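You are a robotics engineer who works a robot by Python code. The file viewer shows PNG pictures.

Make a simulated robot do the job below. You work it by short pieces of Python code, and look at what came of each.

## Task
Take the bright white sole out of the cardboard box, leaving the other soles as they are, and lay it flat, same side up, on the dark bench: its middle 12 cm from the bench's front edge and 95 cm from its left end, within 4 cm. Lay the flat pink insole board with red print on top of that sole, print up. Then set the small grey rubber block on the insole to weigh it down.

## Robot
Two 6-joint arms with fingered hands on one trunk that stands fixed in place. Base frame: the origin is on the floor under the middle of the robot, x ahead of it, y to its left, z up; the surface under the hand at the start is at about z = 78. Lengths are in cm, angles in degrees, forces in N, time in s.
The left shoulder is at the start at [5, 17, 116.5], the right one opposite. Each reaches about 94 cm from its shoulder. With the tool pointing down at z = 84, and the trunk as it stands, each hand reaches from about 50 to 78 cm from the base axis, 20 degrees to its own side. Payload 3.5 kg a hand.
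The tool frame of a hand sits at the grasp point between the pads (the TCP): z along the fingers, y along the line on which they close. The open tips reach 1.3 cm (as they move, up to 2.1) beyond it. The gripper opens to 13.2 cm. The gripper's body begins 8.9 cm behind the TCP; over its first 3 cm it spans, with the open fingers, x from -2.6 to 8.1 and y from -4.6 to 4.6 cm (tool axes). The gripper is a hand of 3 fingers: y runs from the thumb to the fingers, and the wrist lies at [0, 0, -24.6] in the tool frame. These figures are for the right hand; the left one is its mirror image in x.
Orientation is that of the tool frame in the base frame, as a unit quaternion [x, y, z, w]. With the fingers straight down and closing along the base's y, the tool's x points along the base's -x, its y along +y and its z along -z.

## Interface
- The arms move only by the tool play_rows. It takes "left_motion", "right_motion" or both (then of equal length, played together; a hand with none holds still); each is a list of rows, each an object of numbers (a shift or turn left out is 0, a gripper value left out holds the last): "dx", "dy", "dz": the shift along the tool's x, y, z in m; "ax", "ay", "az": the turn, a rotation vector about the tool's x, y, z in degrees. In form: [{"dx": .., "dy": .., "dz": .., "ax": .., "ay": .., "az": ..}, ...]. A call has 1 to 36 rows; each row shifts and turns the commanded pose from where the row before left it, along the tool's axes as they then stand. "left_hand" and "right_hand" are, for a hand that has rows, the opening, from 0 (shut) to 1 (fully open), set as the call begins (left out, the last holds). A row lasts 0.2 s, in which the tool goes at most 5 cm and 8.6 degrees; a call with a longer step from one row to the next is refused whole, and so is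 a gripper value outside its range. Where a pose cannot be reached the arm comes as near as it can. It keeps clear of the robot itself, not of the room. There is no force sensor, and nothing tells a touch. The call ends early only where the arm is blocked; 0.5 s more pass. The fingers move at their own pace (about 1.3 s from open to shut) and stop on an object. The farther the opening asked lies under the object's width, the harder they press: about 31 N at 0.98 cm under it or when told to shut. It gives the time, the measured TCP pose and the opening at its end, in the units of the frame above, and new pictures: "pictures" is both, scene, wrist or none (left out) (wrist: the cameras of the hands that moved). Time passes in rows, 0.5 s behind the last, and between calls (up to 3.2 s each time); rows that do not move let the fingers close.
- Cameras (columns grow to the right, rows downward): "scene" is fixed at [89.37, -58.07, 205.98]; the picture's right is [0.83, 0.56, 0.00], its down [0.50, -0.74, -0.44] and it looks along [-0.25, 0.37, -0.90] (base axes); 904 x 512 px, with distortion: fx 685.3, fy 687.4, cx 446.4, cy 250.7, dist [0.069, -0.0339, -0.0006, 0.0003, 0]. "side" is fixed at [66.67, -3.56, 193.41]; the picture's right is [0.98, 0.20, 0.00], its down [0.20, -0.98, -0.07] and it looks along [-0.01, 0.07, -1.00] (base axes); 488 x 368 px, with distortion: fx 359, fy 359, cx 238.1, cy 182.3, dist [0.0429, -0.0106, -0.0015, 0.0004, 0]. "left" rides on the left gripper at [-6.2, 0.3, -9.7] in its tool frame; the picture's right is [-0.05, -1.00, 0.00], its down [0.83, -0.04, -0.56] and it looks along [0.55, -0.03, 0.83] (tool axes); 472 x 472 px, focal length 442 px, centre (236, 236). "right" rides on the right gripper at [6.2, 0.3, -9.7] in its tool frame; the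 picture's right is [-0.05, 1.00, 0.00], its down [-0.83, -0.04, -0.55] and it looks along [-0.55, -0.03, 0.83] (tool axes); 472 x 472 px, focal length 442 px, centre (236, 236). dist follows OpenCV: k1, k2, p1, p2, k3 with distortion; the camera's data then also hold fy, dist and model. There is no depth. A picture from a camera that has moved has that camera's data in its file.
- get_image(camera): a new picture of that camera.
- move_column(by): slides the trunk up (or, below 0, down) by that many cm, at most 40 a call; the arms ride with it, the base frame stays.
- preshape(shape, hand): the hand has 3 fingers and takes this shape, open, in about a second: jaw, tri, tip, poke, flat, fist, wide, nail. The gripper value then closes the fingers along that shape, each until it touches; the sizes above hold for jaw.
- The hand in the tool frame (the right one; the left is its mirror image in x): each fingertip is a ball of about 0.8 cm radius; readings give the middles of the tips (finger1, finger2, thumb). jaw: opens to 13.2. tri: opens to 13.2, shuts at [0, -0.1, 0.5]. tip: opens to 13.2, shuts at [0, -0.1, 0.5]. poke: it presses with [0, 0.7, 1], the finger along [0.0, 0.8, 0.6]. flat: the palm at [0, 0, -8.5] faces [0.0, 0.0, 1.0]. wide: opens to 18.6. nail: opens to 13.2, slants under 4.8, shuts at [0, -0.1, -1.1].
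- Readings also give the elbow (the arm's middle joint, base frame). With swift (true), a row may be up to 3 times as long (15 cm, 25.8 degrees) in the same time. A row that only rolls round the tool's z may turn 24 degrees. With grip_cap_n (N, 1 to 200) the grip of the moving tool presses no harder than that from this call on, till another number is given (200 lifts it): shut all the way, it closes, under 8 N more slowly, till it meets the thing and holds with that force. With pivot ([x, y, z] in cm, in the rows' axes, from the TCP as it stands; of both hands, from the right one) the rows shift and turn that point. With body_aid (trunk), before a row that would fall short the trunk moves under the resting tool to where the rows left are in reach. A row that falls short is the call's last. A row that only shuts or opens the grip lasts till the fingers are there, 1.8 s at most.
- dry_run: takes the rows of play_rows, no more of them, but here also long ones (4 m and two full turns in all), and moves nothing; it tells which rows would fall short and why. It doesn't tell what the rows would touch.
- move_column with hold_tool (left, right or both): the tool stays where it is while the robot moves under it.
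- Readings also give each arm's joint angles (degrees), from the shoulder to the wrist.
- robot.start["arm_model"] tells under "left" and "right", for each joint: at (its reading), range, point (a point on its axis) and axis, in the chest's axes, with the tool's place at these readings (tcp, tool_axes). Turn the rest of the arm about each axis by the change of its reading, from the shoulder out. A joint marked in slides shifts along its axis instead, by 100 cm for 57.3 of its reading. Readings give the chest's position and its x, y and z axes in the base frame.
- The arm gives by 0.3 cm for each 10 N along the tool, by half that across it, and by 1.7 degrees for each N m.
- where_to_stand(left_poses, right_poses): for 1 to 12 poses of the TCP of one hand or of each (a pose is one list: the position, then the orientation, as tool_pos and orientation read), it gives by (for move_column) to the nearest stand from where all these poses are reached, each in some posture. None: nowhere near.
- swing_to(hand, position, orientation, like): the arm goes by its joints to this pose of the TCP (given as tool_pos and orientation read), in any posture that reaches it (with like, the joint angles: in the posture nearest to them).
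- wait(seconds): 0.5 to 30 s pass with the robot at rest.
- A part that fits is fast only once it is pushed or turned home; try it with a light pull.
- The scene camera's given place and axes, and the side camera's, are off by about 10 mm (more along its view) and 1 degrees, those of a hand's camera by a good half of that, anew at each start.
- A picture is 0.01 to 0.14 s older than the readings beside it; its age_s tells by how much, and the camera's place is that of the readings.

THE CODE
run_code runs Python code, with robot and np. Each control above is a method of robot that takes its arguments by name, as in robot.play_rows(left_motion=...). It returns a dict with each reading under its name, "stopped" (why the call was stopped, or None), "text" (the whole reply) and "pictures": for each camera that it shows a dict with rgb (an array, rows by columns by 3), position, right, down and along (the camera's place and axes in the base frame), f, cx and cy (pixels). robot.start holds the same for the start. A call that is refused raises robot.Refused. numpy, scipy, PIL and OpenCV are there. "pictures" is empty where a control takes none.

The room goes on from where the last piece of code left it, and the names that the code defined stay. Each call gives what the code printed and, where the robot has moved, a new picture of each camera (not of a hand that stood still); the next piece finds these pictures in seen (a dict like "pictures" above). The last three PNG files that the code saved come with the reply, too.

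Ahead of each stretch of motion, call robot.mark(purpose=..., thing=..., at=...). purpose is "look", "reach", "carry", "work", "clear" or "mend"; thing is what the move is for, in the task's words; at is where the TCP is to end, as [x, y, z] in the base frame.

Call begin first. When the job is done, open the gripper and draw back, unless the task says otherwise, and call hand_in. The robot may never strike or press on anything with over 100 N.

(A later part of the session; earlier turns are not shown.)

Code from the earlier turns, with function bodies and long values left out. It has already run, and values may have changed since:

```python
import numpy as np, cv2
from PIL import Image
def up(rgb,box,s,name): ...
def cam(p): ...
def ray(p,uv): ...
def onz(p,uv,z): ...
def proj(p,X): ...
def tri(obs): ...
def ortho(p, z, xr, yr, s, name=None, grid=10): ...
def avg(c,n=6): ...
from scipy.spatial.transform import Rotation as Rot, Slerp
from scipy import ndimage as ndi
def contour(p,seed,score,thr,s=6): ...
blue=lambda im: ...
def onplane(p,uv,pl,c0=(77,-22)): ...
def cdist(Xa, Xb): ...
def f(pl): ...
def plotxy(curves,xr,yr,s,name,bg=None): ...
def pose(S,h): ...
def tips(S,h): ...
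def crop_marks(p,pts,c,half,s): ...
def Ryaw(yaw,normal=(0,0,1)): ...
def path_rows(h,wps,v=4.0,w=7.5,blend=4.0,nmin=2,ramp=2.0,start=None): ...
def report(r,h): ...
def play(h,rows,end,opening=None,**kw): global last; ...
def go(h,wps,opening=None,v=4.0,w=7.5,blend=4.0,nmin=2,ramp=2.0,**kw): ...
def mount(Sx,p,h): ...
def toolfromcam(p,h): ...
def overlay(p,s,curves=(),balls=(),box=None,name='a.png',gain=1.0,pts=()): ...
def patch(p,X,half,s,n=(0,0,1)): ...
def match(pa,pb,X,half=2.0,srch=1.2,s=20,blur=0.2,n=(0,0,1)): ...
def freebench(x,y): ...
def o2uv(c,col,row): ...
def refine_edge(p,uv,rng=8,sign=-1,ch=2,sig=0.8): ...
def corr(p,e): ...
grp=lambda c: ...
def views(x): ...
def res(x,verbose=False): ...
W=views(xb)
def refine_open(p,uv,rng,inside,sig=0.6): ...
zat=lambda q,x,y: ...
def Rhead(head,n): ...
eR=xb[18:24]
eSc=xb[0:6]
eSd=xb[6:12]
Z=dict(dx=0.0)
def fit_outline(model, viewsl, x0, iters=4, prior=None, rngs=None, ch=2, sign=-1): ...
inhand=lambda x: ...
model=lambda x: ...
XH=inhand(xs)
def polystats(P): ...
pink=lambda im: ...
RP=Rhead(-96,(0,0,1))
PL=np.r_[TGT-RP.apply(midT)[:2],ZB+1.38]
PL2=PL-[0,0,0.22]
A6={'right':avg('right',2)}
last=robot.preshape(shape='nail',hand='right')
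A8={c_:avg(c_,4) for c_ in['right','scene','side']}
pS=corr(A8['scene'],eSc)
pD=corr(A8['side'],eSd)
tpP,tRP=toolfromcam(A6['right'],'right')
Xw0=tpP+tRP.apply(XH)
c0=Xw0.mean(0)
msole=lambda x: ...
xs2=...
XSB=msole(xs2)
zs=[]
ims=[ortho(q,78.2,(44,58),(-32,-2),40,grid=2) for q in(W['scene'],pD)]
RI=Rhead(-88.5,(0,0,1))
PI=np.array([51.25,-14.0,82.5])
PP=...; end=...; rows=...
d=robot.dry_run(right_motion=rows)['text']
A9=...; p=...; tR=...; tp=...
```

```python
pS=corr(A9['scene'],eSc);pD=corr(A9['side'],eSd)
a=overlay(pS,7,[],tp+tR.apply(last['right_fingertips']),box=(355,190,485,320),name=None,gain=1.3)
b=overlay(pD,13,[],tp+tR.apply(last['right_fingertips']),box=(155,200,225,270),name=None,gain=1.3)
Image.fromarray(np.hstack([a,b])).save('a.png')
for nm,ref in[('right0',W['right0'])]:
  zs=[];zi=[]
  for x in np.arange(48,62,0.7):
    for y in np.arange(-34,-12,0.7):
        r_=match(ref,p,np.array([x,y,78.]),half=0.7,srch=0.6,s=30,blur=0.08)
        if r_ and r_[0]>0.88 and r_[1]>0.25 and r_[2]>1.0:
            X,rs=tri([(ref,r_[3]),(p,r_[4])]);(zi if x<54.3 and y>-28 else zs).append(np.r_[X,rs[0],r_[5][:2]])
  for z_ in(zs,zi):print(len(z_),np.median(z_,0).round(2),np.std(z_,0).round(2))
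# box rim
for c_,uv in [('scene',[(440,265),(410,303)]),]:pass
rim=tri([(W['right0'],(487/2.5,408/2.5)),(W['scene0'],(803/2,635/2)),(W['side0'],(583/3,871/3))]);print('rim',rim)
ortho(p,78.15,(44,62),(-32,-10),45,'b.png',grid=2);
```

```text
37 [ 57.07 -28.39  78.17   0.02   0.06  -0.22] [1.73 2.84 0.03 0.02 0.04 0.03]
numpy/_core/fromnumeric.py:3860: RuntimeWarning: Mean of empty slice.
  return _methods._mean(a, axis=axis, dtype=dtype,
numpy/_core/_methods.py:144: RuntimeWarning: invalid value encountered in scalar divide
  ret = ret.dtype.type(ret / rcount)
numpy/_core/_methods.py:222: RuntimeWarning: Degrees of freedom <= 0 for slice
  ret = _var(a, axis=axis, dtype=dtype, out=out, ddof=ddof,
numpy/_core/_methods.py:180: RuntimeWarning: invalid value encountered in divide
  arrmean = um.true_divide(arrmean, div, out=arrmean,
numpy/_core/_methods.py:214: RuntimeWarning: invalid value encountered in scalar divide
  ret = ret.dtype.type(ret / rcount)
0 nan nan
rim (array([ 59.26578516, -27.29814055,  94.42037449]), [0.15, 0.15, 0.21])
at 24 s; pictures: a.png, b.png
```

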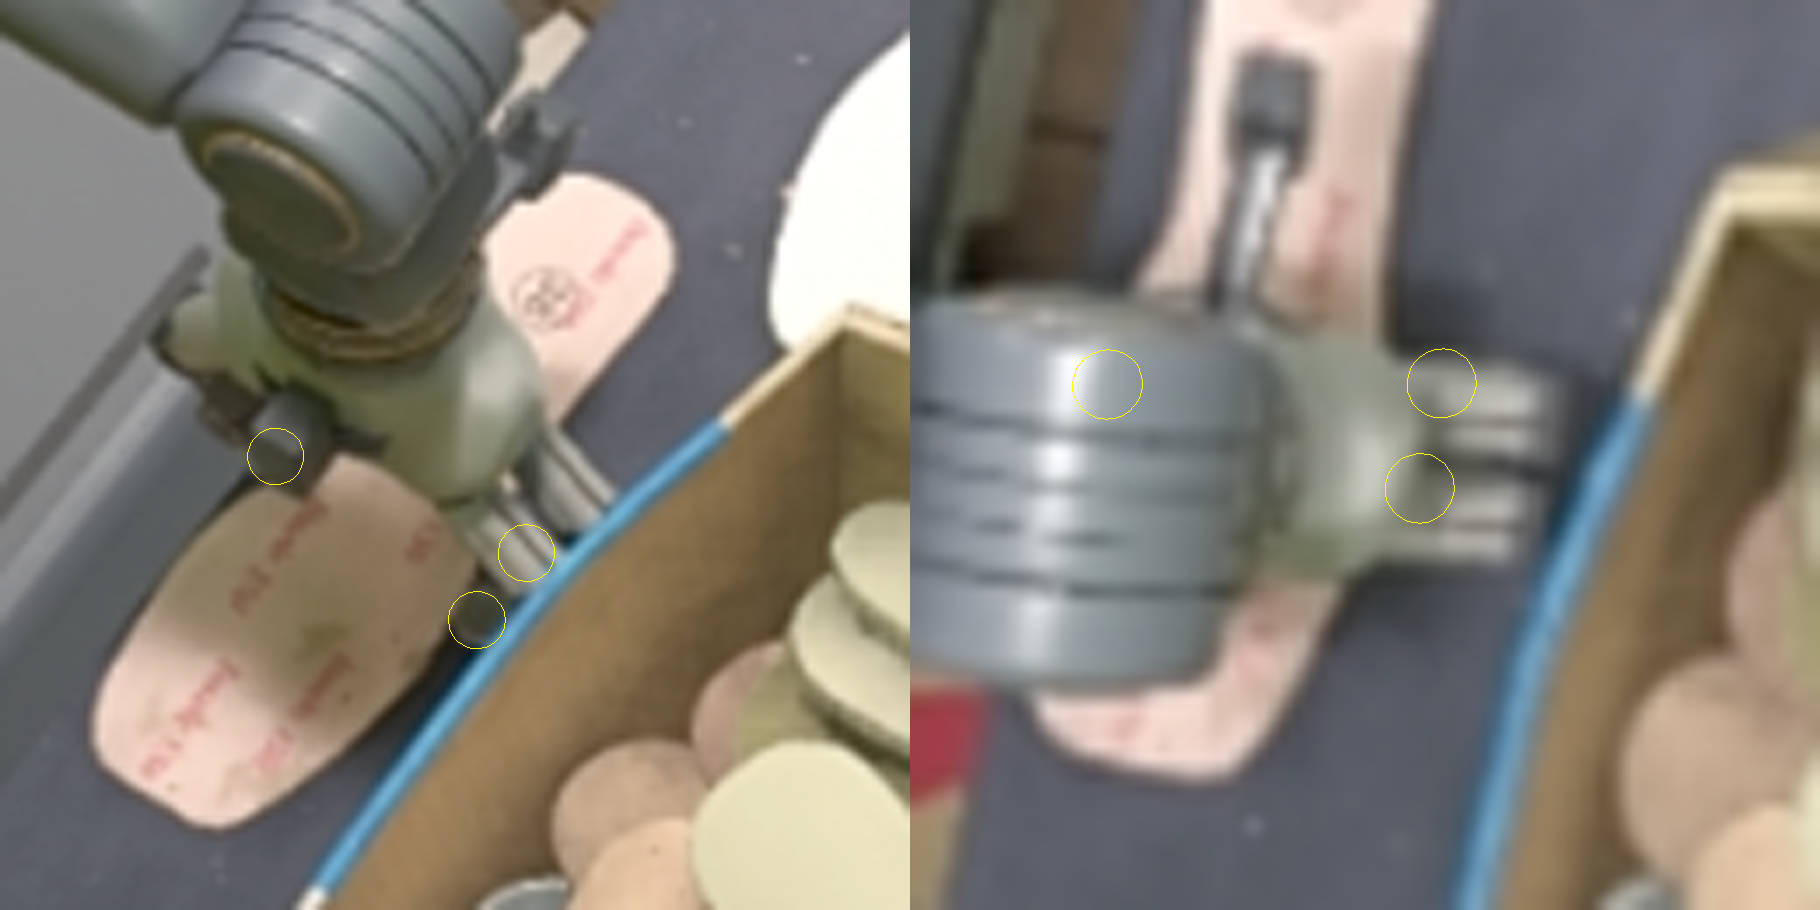

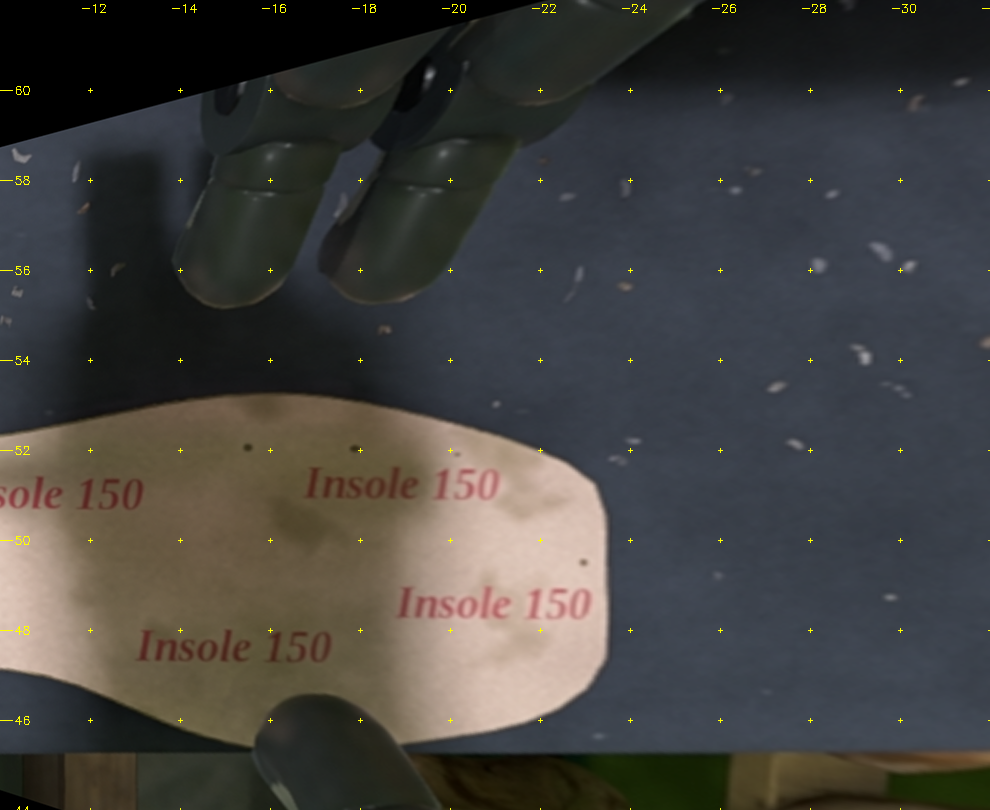

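```python
B={c_:avg(c_,3) for c_ in['right','scene','side']}
print('changed since last picture',[float(np.abs(B[c_]['rgb'].astype(float)-A9[c_]['rgb']).max()) for c_ in B])
ims=[ortho(corr(q['side'],eSd),78.15,(42,78),(-35,48),16,grid=5) for q in(A8,B)]
Image.fromarray(np.vstack(ims)).save('a.png')
ims=[ortho(corr(q['scene'],eSc),78.15,(42,78),(-35,48),16,grid=5) for q in(A8,B)]
Image.fromarray(np.vstack(ims)).save('b.png')
```

```text
changed since last picture [13.0, 3.0, 3.0]
at 24 s; pictures: a.png, b.png
```

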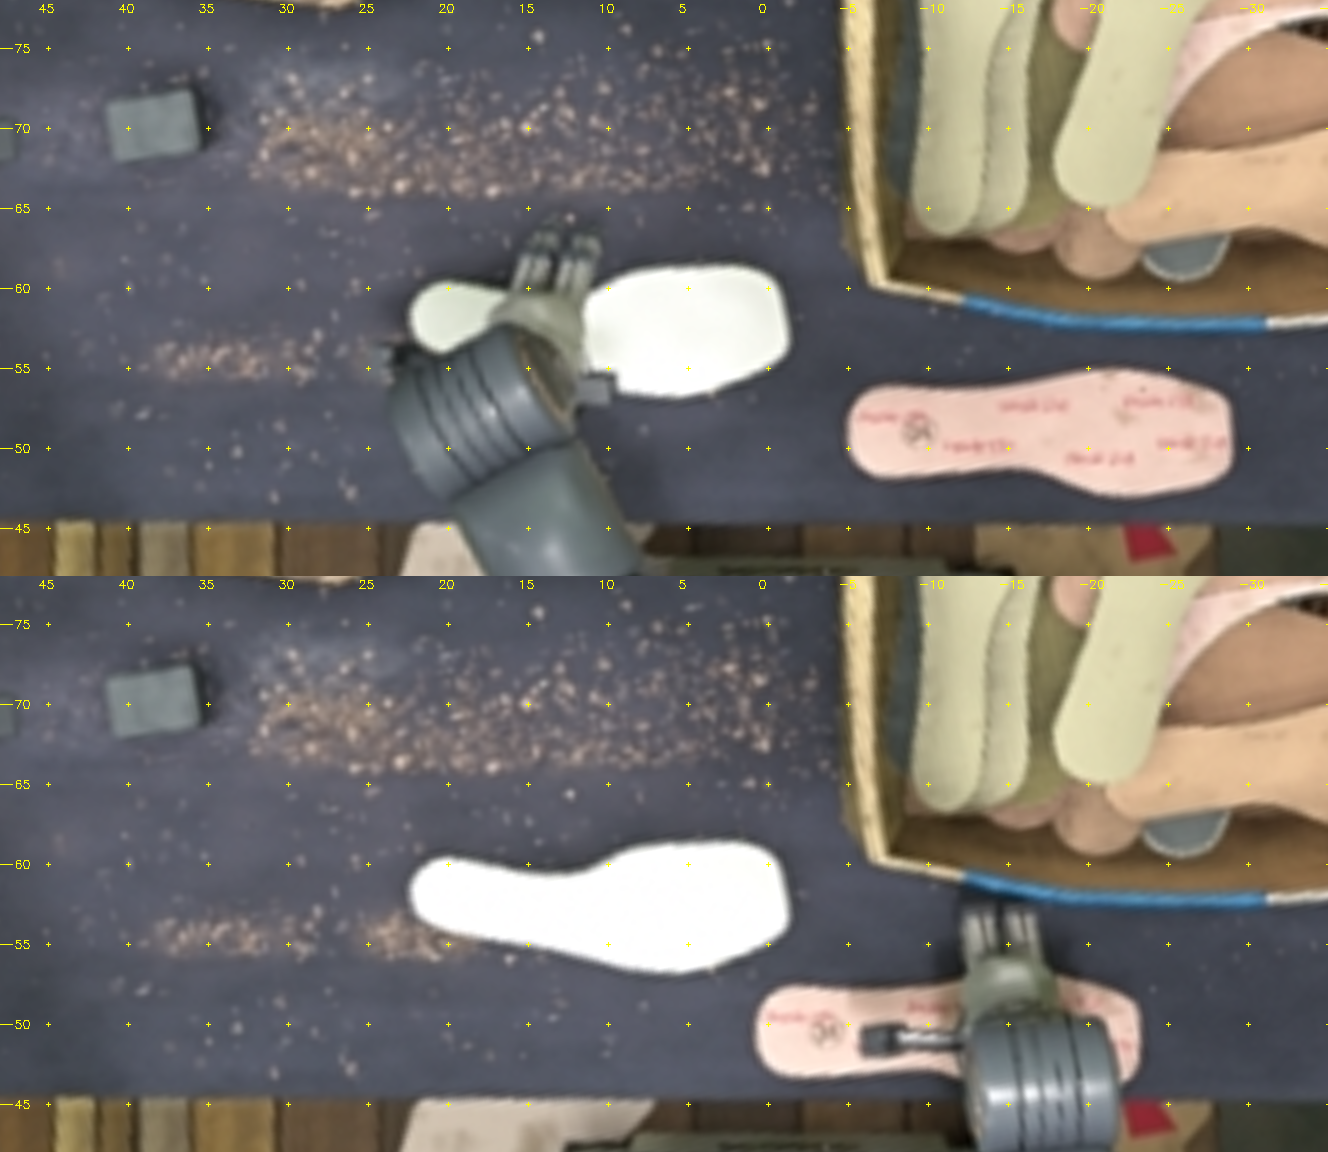

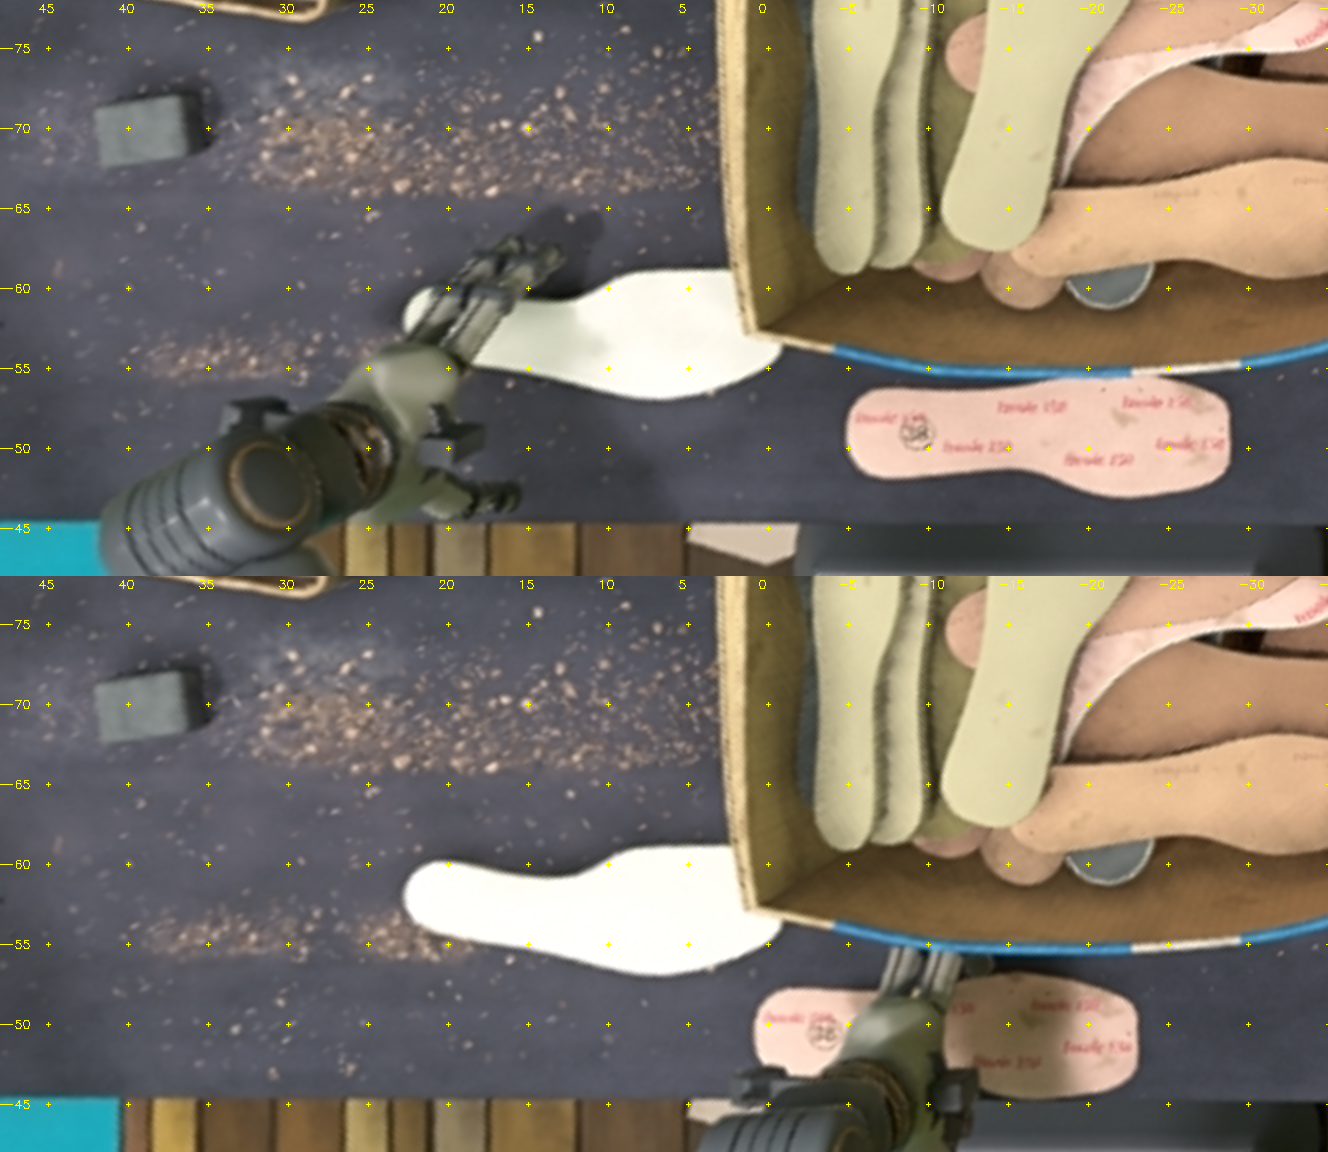

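```python
pD8=corr(A8['side'],eSd)
Ci=contour(pD8,(184,235),pink,150);Ci=ndi.gaussian_filter1d(Ci,4,axis=0,mode='wrap')
Ci=ndi.gaussian_filter1d(refine_edge(pD8,Ci,2,ch=0,sig=0.5)[0],6,axis=0,mode='wrap')
XI0=onz(pD8,Ci,78.25);cI=XI0.mean(0);print(polystats(XI0))
mI=lambda x:Rot.from_euler('z',x[2],degrees=True).apply(XI0-cI)+cI+[x[0],x[1],x[3]]
p=corr(B['right'],eR);pS=corr(B['scene'],eSc);pD=corr(B['side'],eSd)
xi=fit_outline(mI,[(p,lambda u:~((u[:,0]<120)&(u[:,1]>200)&(u[:,1]<295)),1,12),(pS,lambda u:((u[:,1]<240)&(u[:,0]>436))|((u[:,1]>275)&(u[:,0]<405)),1,3),(pD,lambda u:u[:,1]<215,1,3)],[-1.55,5.65,-0.5,0],prior=np.array([1,1,3,0.5]),ch=0)
XI=mI(xi);print(polystats(XI))
u=proj(p,XI);u2,ok=refine_edge(p,u,6,ch=0);Xe=onz(p,u2[ok],XI[0,2])
for y in np.arange(-5,-13.1,-1):
    m=abs(XI[:,1]-y)<0.2;m2=abs(Xe[:,1]-y)<0.2
    s=f'{y}: model {XI[m&(XI[:,0]<49.7),0].mean():.2f} {XI[m&(XI[:,0]>49.7),0].mean():.2f}'
    if (m2&(Xe[:,0]<49.7)).any() and (m2&(Xe[:,0]>49.7)).any(): s+=f' near {Xe[m2&(Xe[:,0]<49.7),0].mean():.2f} {Xe[m2&(Xe[:,0]>49.7),0].mean():.2f}'
    print(s)
print('front edge',onz(p,np.array([[75,180],[290,965]])/2.5-0.3,78.05).round(2))
_=overlay(p,2.5,[XI],gain=1.5)
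```

```text
(array([ 51.078637  , -17.73496921]), array([ 51.07212911, -16.99702648]), array([0.01458584, 0.99989362]), array([23.98905895,  7.89626094]), np.float64(142.78549740766323))
fit [-1.65  5.56 -0.6   0.01] med res 0.34
(array([ 49.42360105, -12.17954226]), array([ 49.42387406, -11.44145189]), array([0.02483459, 0.99969157]), array([23.98890737,  7.89650303]), np.float64(142.78549740766346))
-5.0: model 46.88 52.15
-6.0: model 46.94 52.11
-7.0: model 46.99 52.15
-8.0: model 47.12 52.16
-9.0: model 47.13 52.26 near 47.18 52.20
-10.0: model 47.14 52.40 near 47.18 52.33
-11.0: model 47.00 52.55 near 47.03 52.49
-12.0: model 46.68 52.73 near 46.69 52.70
-13.0: model 46.26 52.94 near 46.27 52.89
front edge [[ 45.18 -10.56  78.05]
 [ 45.17 -25.89  78.05]]
at 24 s; pictures: a.png
```

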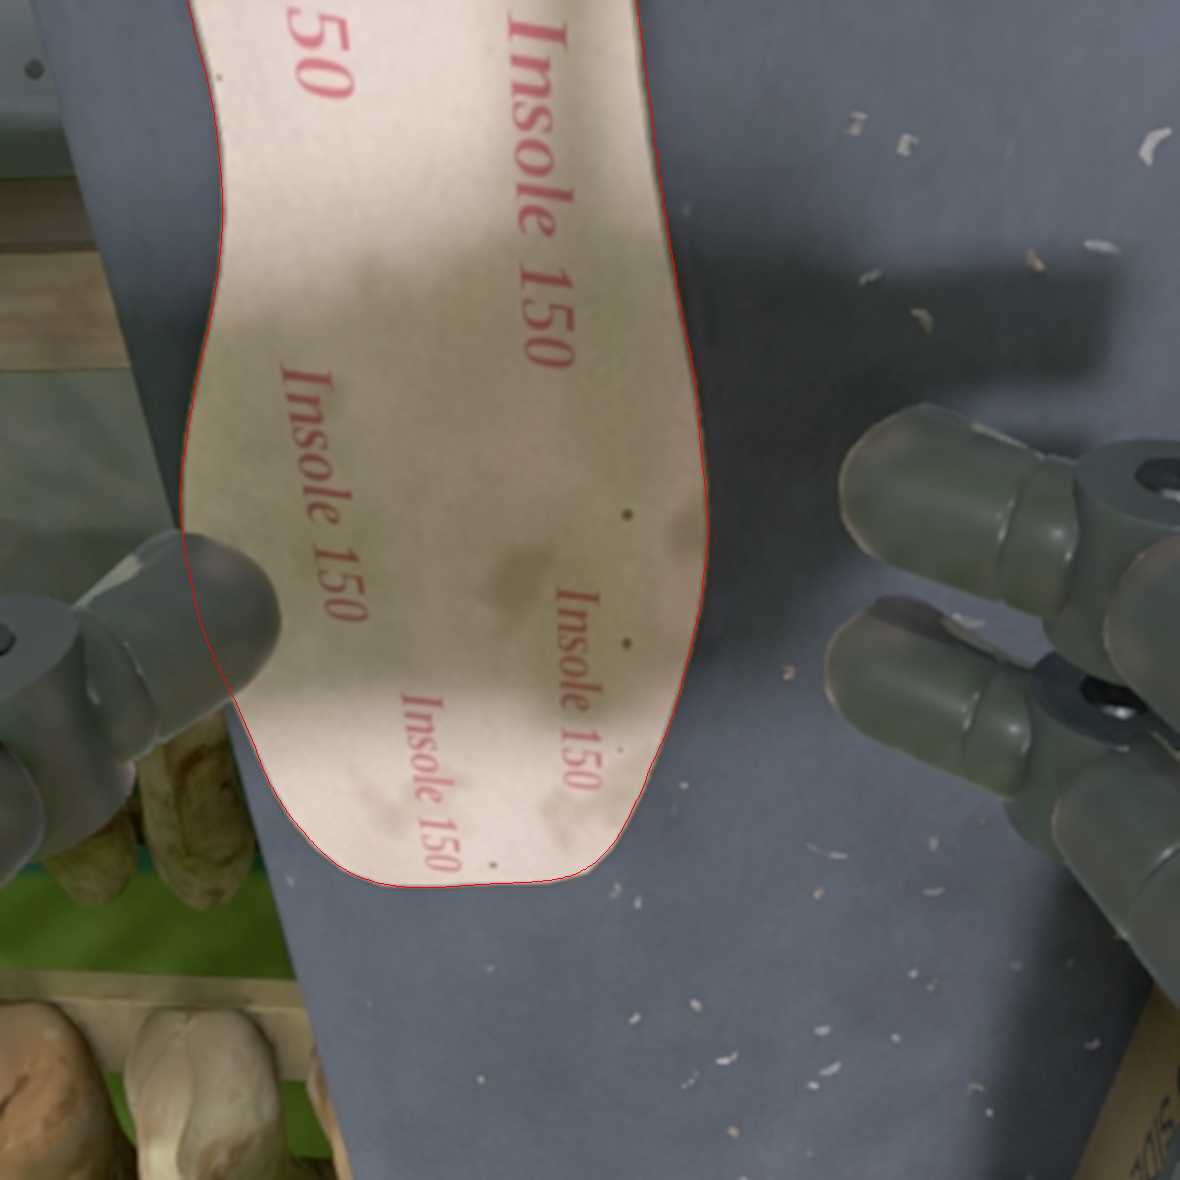

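```python
nI=np.array([-0.016,0,1]);RI=Rhead(-85,nI);PI=np.array([49.85,-9.95,79.05])
robot.mark(purpose='reach',thing='pink insole board',at=[49.85,-9.8,78.5])
go('right',[(PI+[0,0,1.8],RI),(PI,RI)],v=1.8,w=2,blend=2.5)
B1={c_:avg(c_,4) for c_ in['right']};S11=last
p=corr(B1['right'],eR);tp,tR=toolfromcam(B1['right'],'right');print(tp.round(2))
_=overlay(p,2.5,[XI],tp+tR.apply(last['right_fingertips']),gain=1.6)
```

```text
right t 25.4 stopped None pos [49.84 -9.73 79.01] err [-0.01  0.22 -0.04] rot err [ 0.05 -0.22 -0.22] open 5.92 tips [[1.27, 3.75, -0.28], [-1.12, 3.76, -0.32], [-0.06, -3.91, -0.44]] J [-9.4, 74.1, 0.0, 2.9, -0.1, -73.2, 4.6] chest [-0.14, -0.28, 116.48]
[49.81 -9.71 78.96]
at 25 s; pictures: scene, right, side, a.png
```

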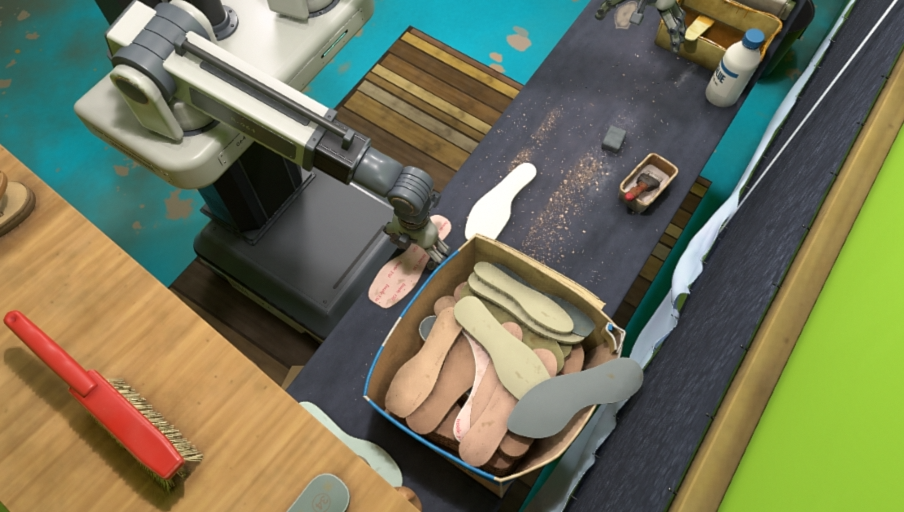

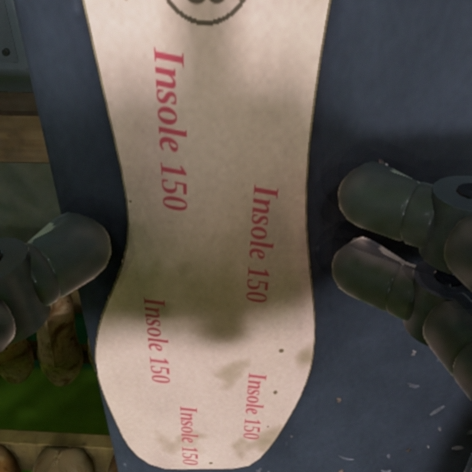

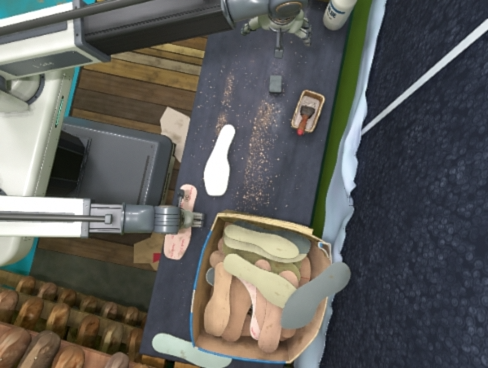

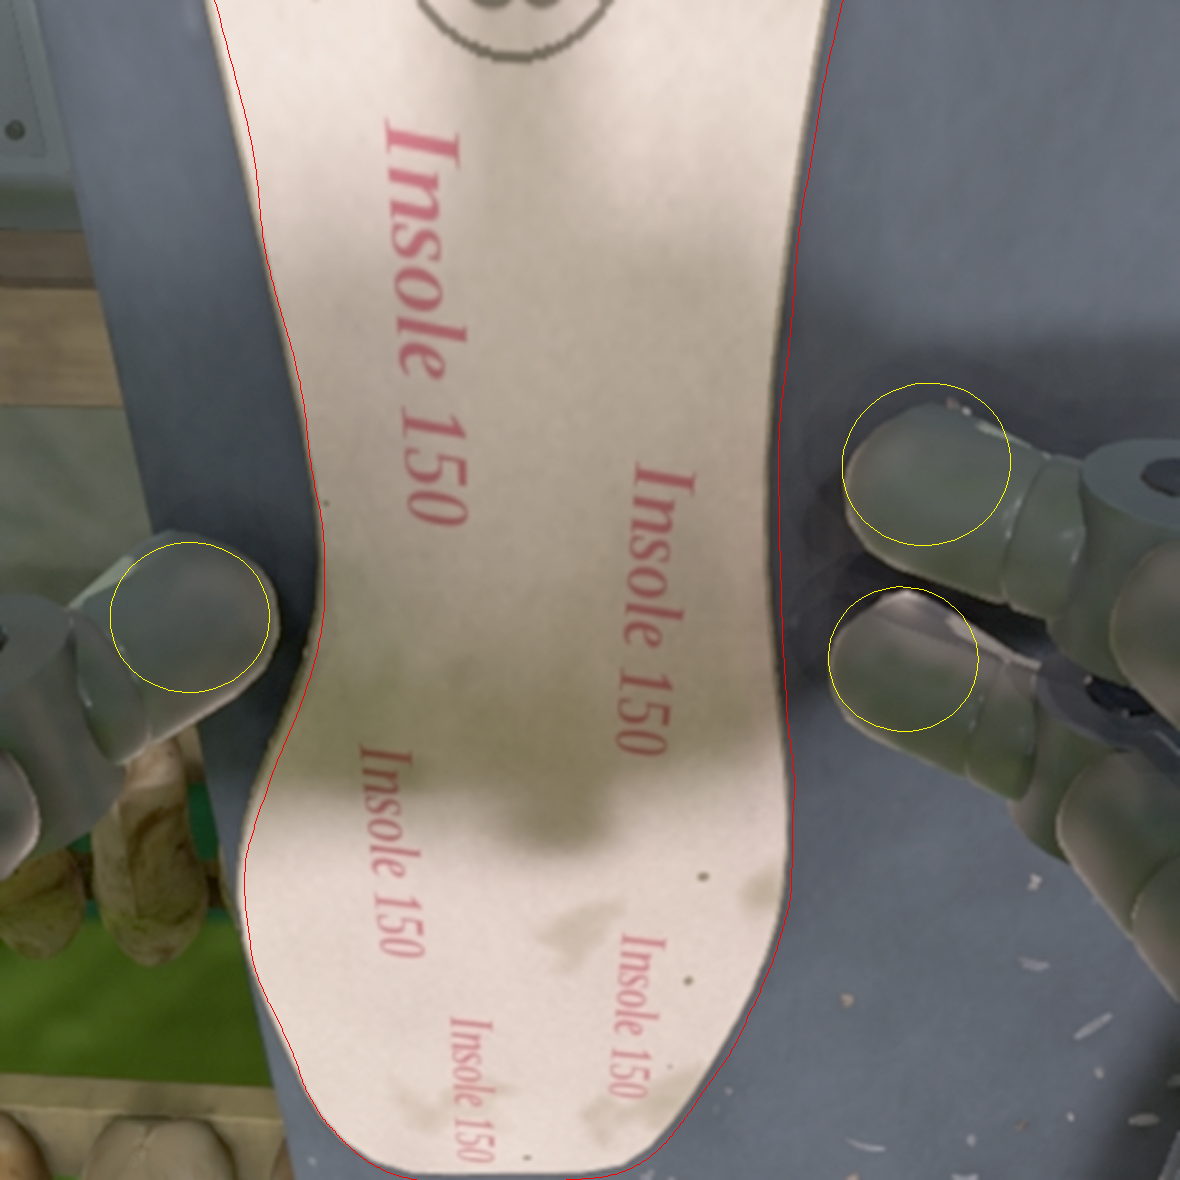

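```python
PI2=PI+[-0.06,0,-0.55]
go('right',[(PI2,RI)],v=0.4)
B2={c_:avg(c_,3) for c_ in['right']};S12=last
p=corr(B2['right'],eR);tp,tR=toolfromcam(B2['right'],'right');print(tp.round(2))
_=overlay(p,2.5,[XI],tp+tR.apply(last['right_fingertips']),gain=1.6)
```

```text
right t 26.0 stopped None pos [49.87 -9.88 78.74] err [0.08 0.07 0.24] rot err [ 0.2   0.11 -0.22] open 5.87 tips [[1.27, 3.75, -0.28], [-1.12, 3.76, -0.32], [-0.06, -3.91, -0.44]] J [-9.3, 73.7, 0.0, 2.9, -0.1, -72.9, 4.6] chest [-0.17, -0.27, 116.5]
[49.8  -9.85 78.66]
at 26 s; pictures: scene, right, side, a.png
```

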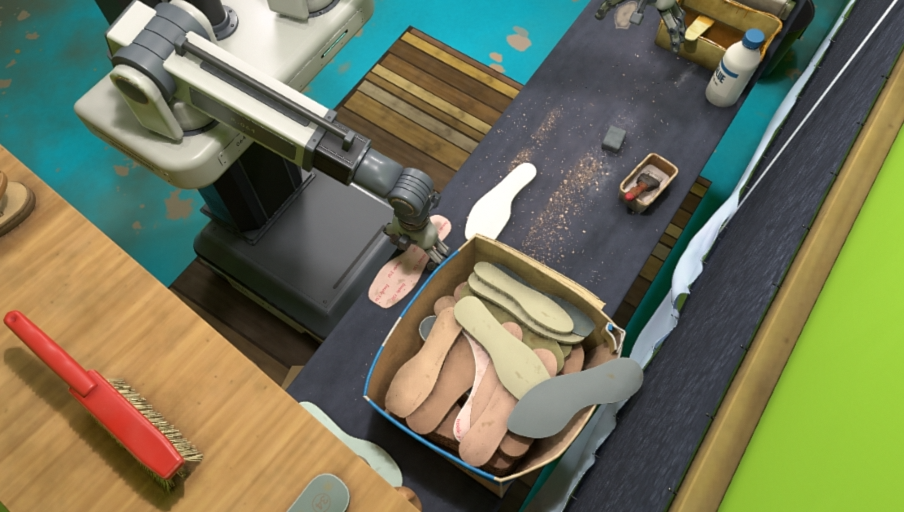

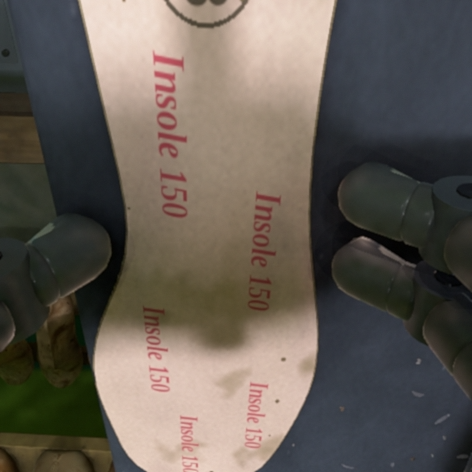

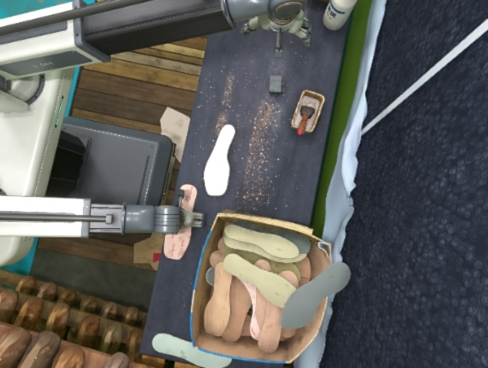

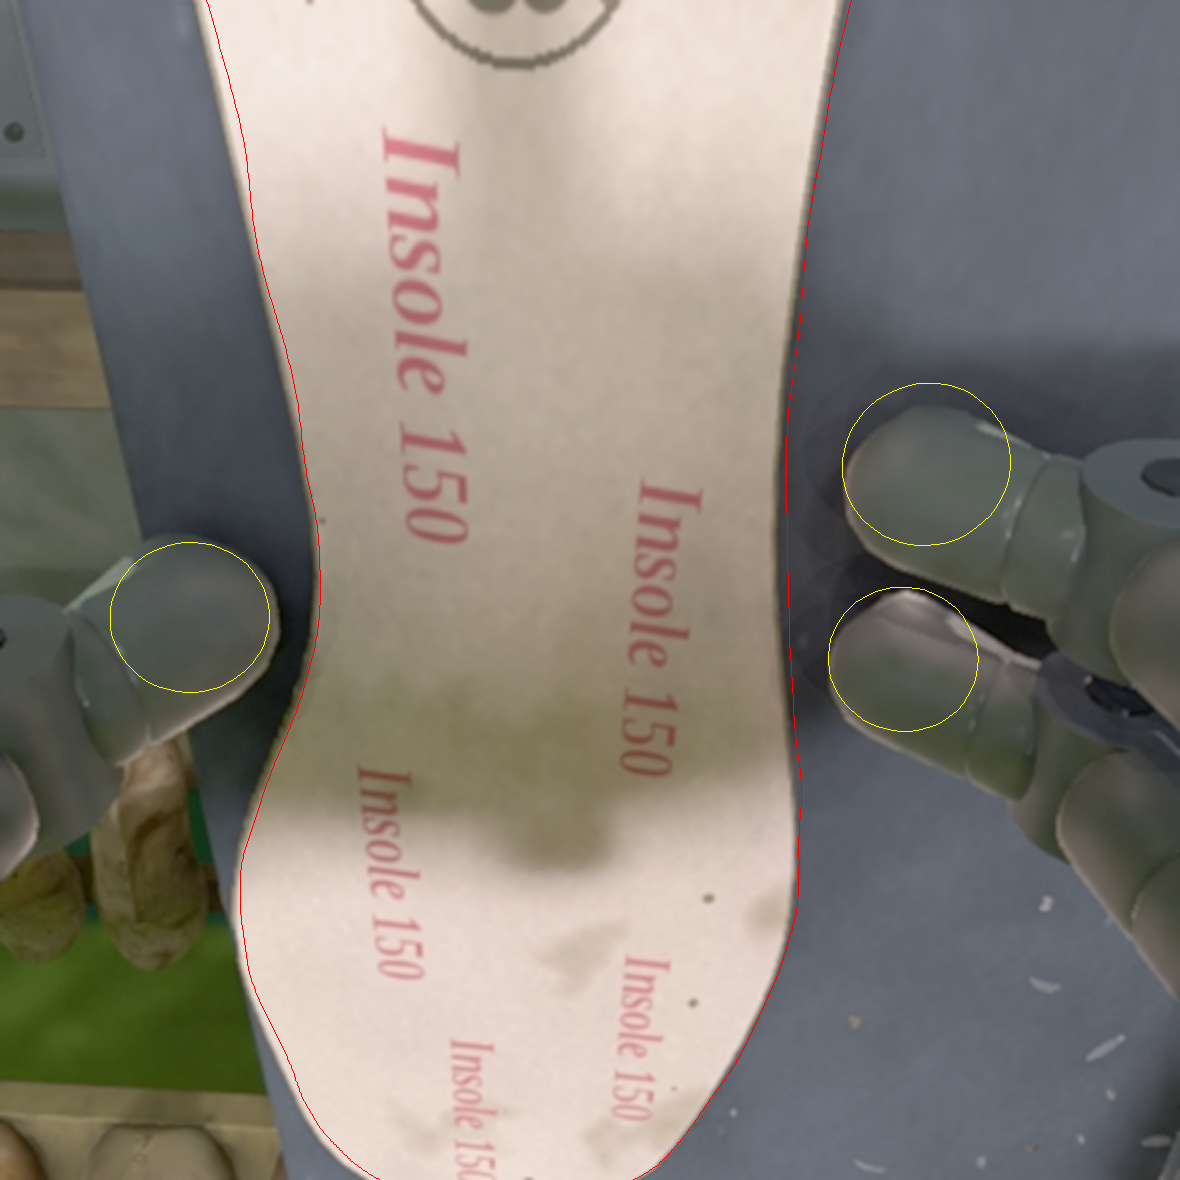

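```python
PI3=PI2+[0,0,-0.08]
rows,end,_=path_rows('right',[(PI3,RI)],nmin=3)
play('right',rows+[Z]*4,end,opening=0.0,grip_cap_n=6)
B3={c_:avg(c_,3) for c_ in['right']};S13=last
p=corr(B3['right'],eR);tp,tR=toolfromcam(B3['right'],'right');print(tp.round(2))
_=overlay(p,2.5,[XI],tp+tR.apply(last['right_fingertips']),gain=1.6)
```

```text
right t 29.7 stopped None pos [50.   -9.7  78.53] err [0.21 0.25 0.11] rot err [ 0.21 -0.05 -0.22] open 0.0 tips [[1.23, 0.27, -1.22], [-1.28, 0.31, -1.21], [0.03, -0.73, -1.33]] J [-9.3, 73.4, 0.0, 2.9, -0.1, -72.4, 4.5] chest [-0.14, -0.28, 116.48]
[49.82 -9.87 78.34]
at 30 s; pictures: scene, right, side, a.png
```

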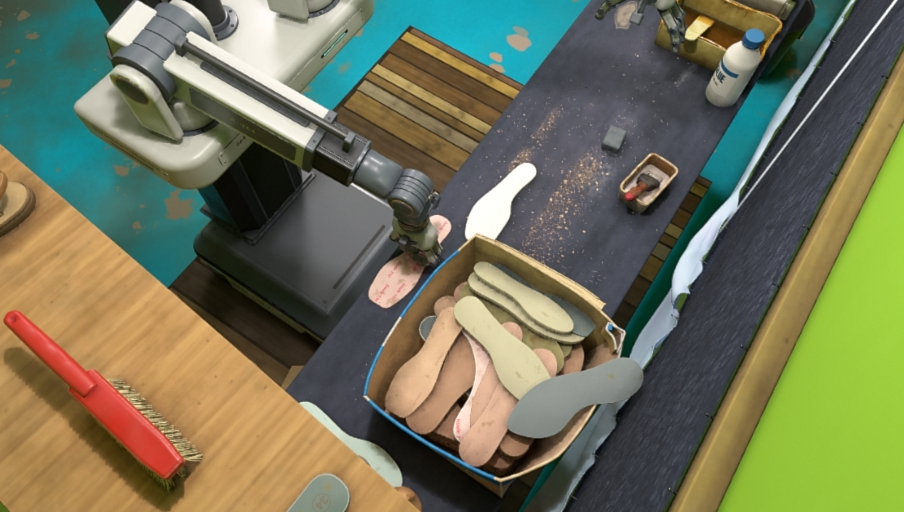

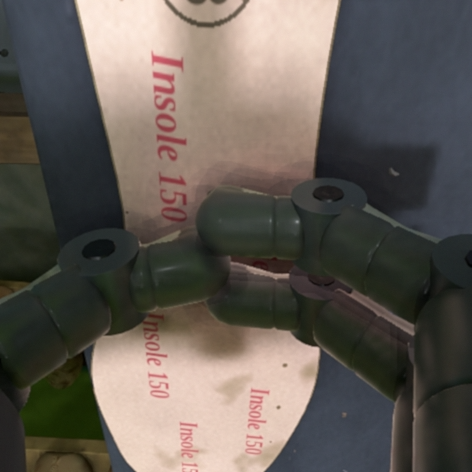

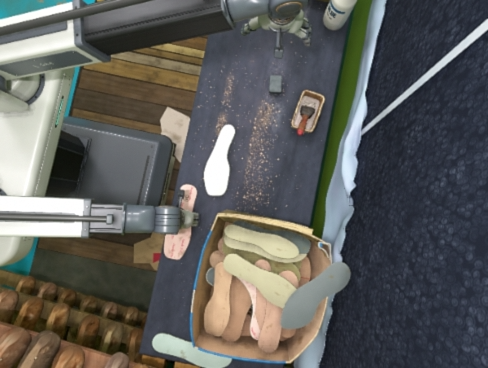

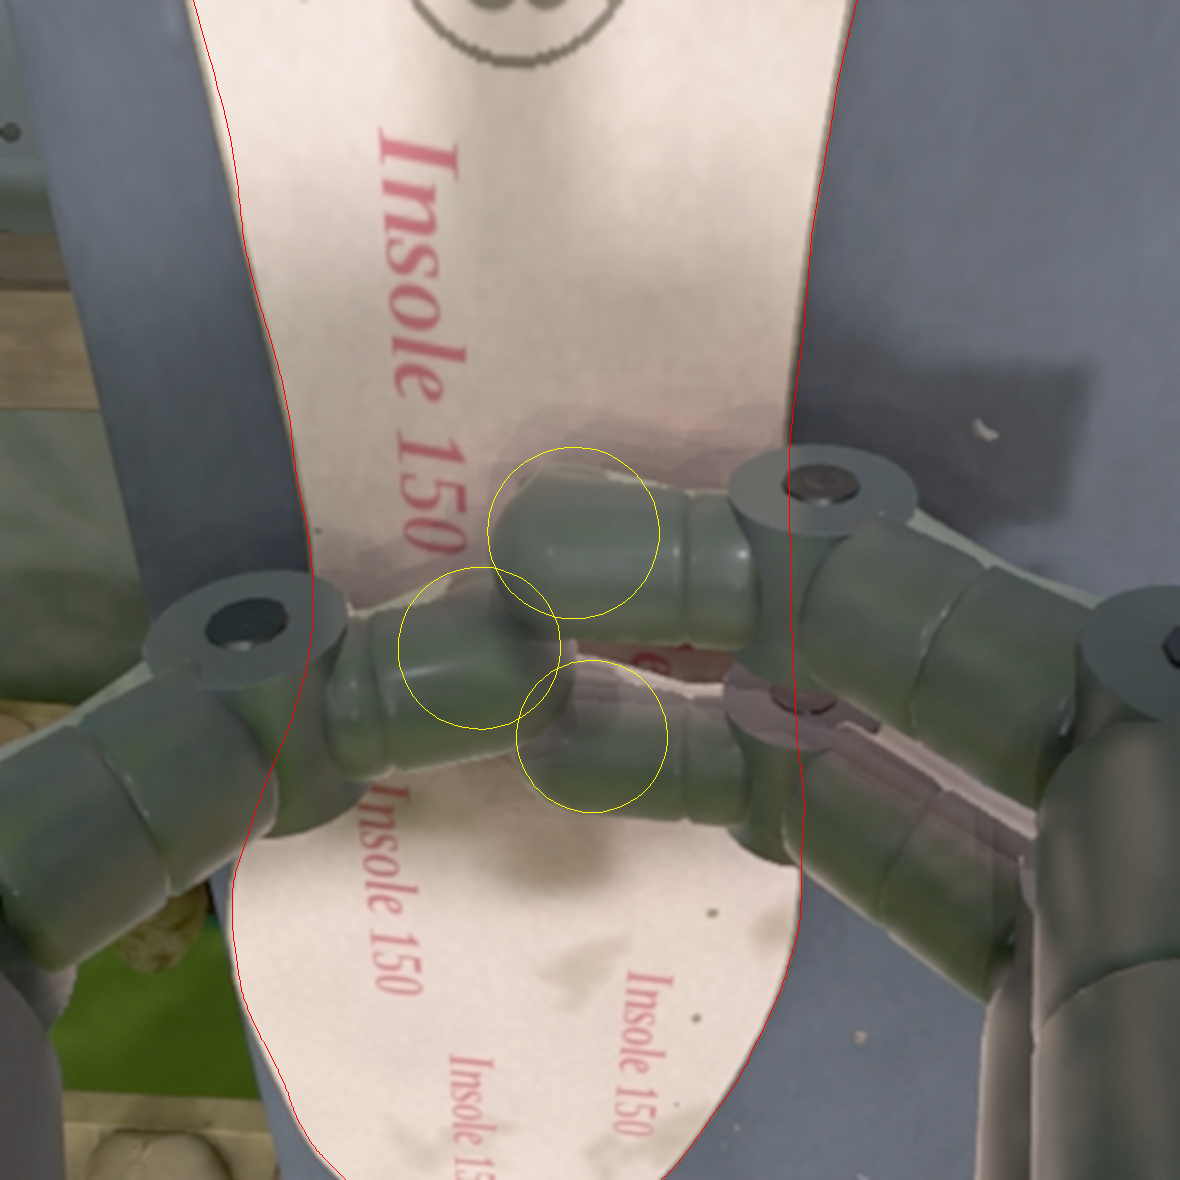

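```python
def toolcam(praw,h,e):
    q=corr(praw,e);tp,tR=toolfromcam(praw,h);r=dict(q)
    r['position']=tR.inv().apply(q['position']-tp)
    for k in('right','down','along'):r[k]=tR.inv().apply(q[k])
    return r
def onx(q,uv,x):
    t,v=ray(q,uv);return (t+v*((x-t[0])/v[:,0])[:,None]).squeeze()
q=toolcam(B3['right'],'right',eR)
f25=lambda a:(np.array(a,float)+0.5)/2.5-0.5
for nm,u1,ut,tf,tt in[('jaw4.2',(1042,450),(156,612),(3.01,.52),(-2.81,.38)),('nail5.9',(1185,478),(-25,640),(3.75,-.28),(-3.91,-.44)),('shut',(822,484),(246,622),(.27,-1.22),(-.73,-1.33))]:
    a=onx(q,f25(u1),2.2);b=onx(q,f25(ut),1.05)
    da=np.array(tf)-a[1:];db=np.array(tt)-b[1:]
    print(nm,a.round(2),b.round(2),'len',np.linalg.norm(da).round(2),np.linalg.norm(db).round(2),'slant',np.degrees(np.arctan2(-da[0],da[1])).round(0),np.degrees(np.arctan2(db[0],db[1])).round(0))
overlay(B3['right'],7,box=(120,165,330,345),name='a.png',gain=2.0)
a=overlay(B2['right'],6,box=(320,145,460,330),name=None,gain=2.0);b=overlay(B2['right'],6,box=(0,160,140,345),name=None,gain=2.0)
Image.fromarray(np.hstack([b,a])).save('b.png')
```

```text
jaw4.2 [ 2.2   4.22 -1.86] [ 1.05 -3.48 -1.96] len 2.67 2.44 slant 27.0 16.0
nail5.9 [ 2.2   5.13 -2.44] [ 1.05 -4.98 -2.28] len 2.56 2.13 slant 32.0 30.0
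shut [ 2.2   2.34 -2.26] [ 1.05 -2.61 -2.18] len 2.32 2.06 slant 63.0 66.0
at 30 s; pictures: a.png, b.png
```

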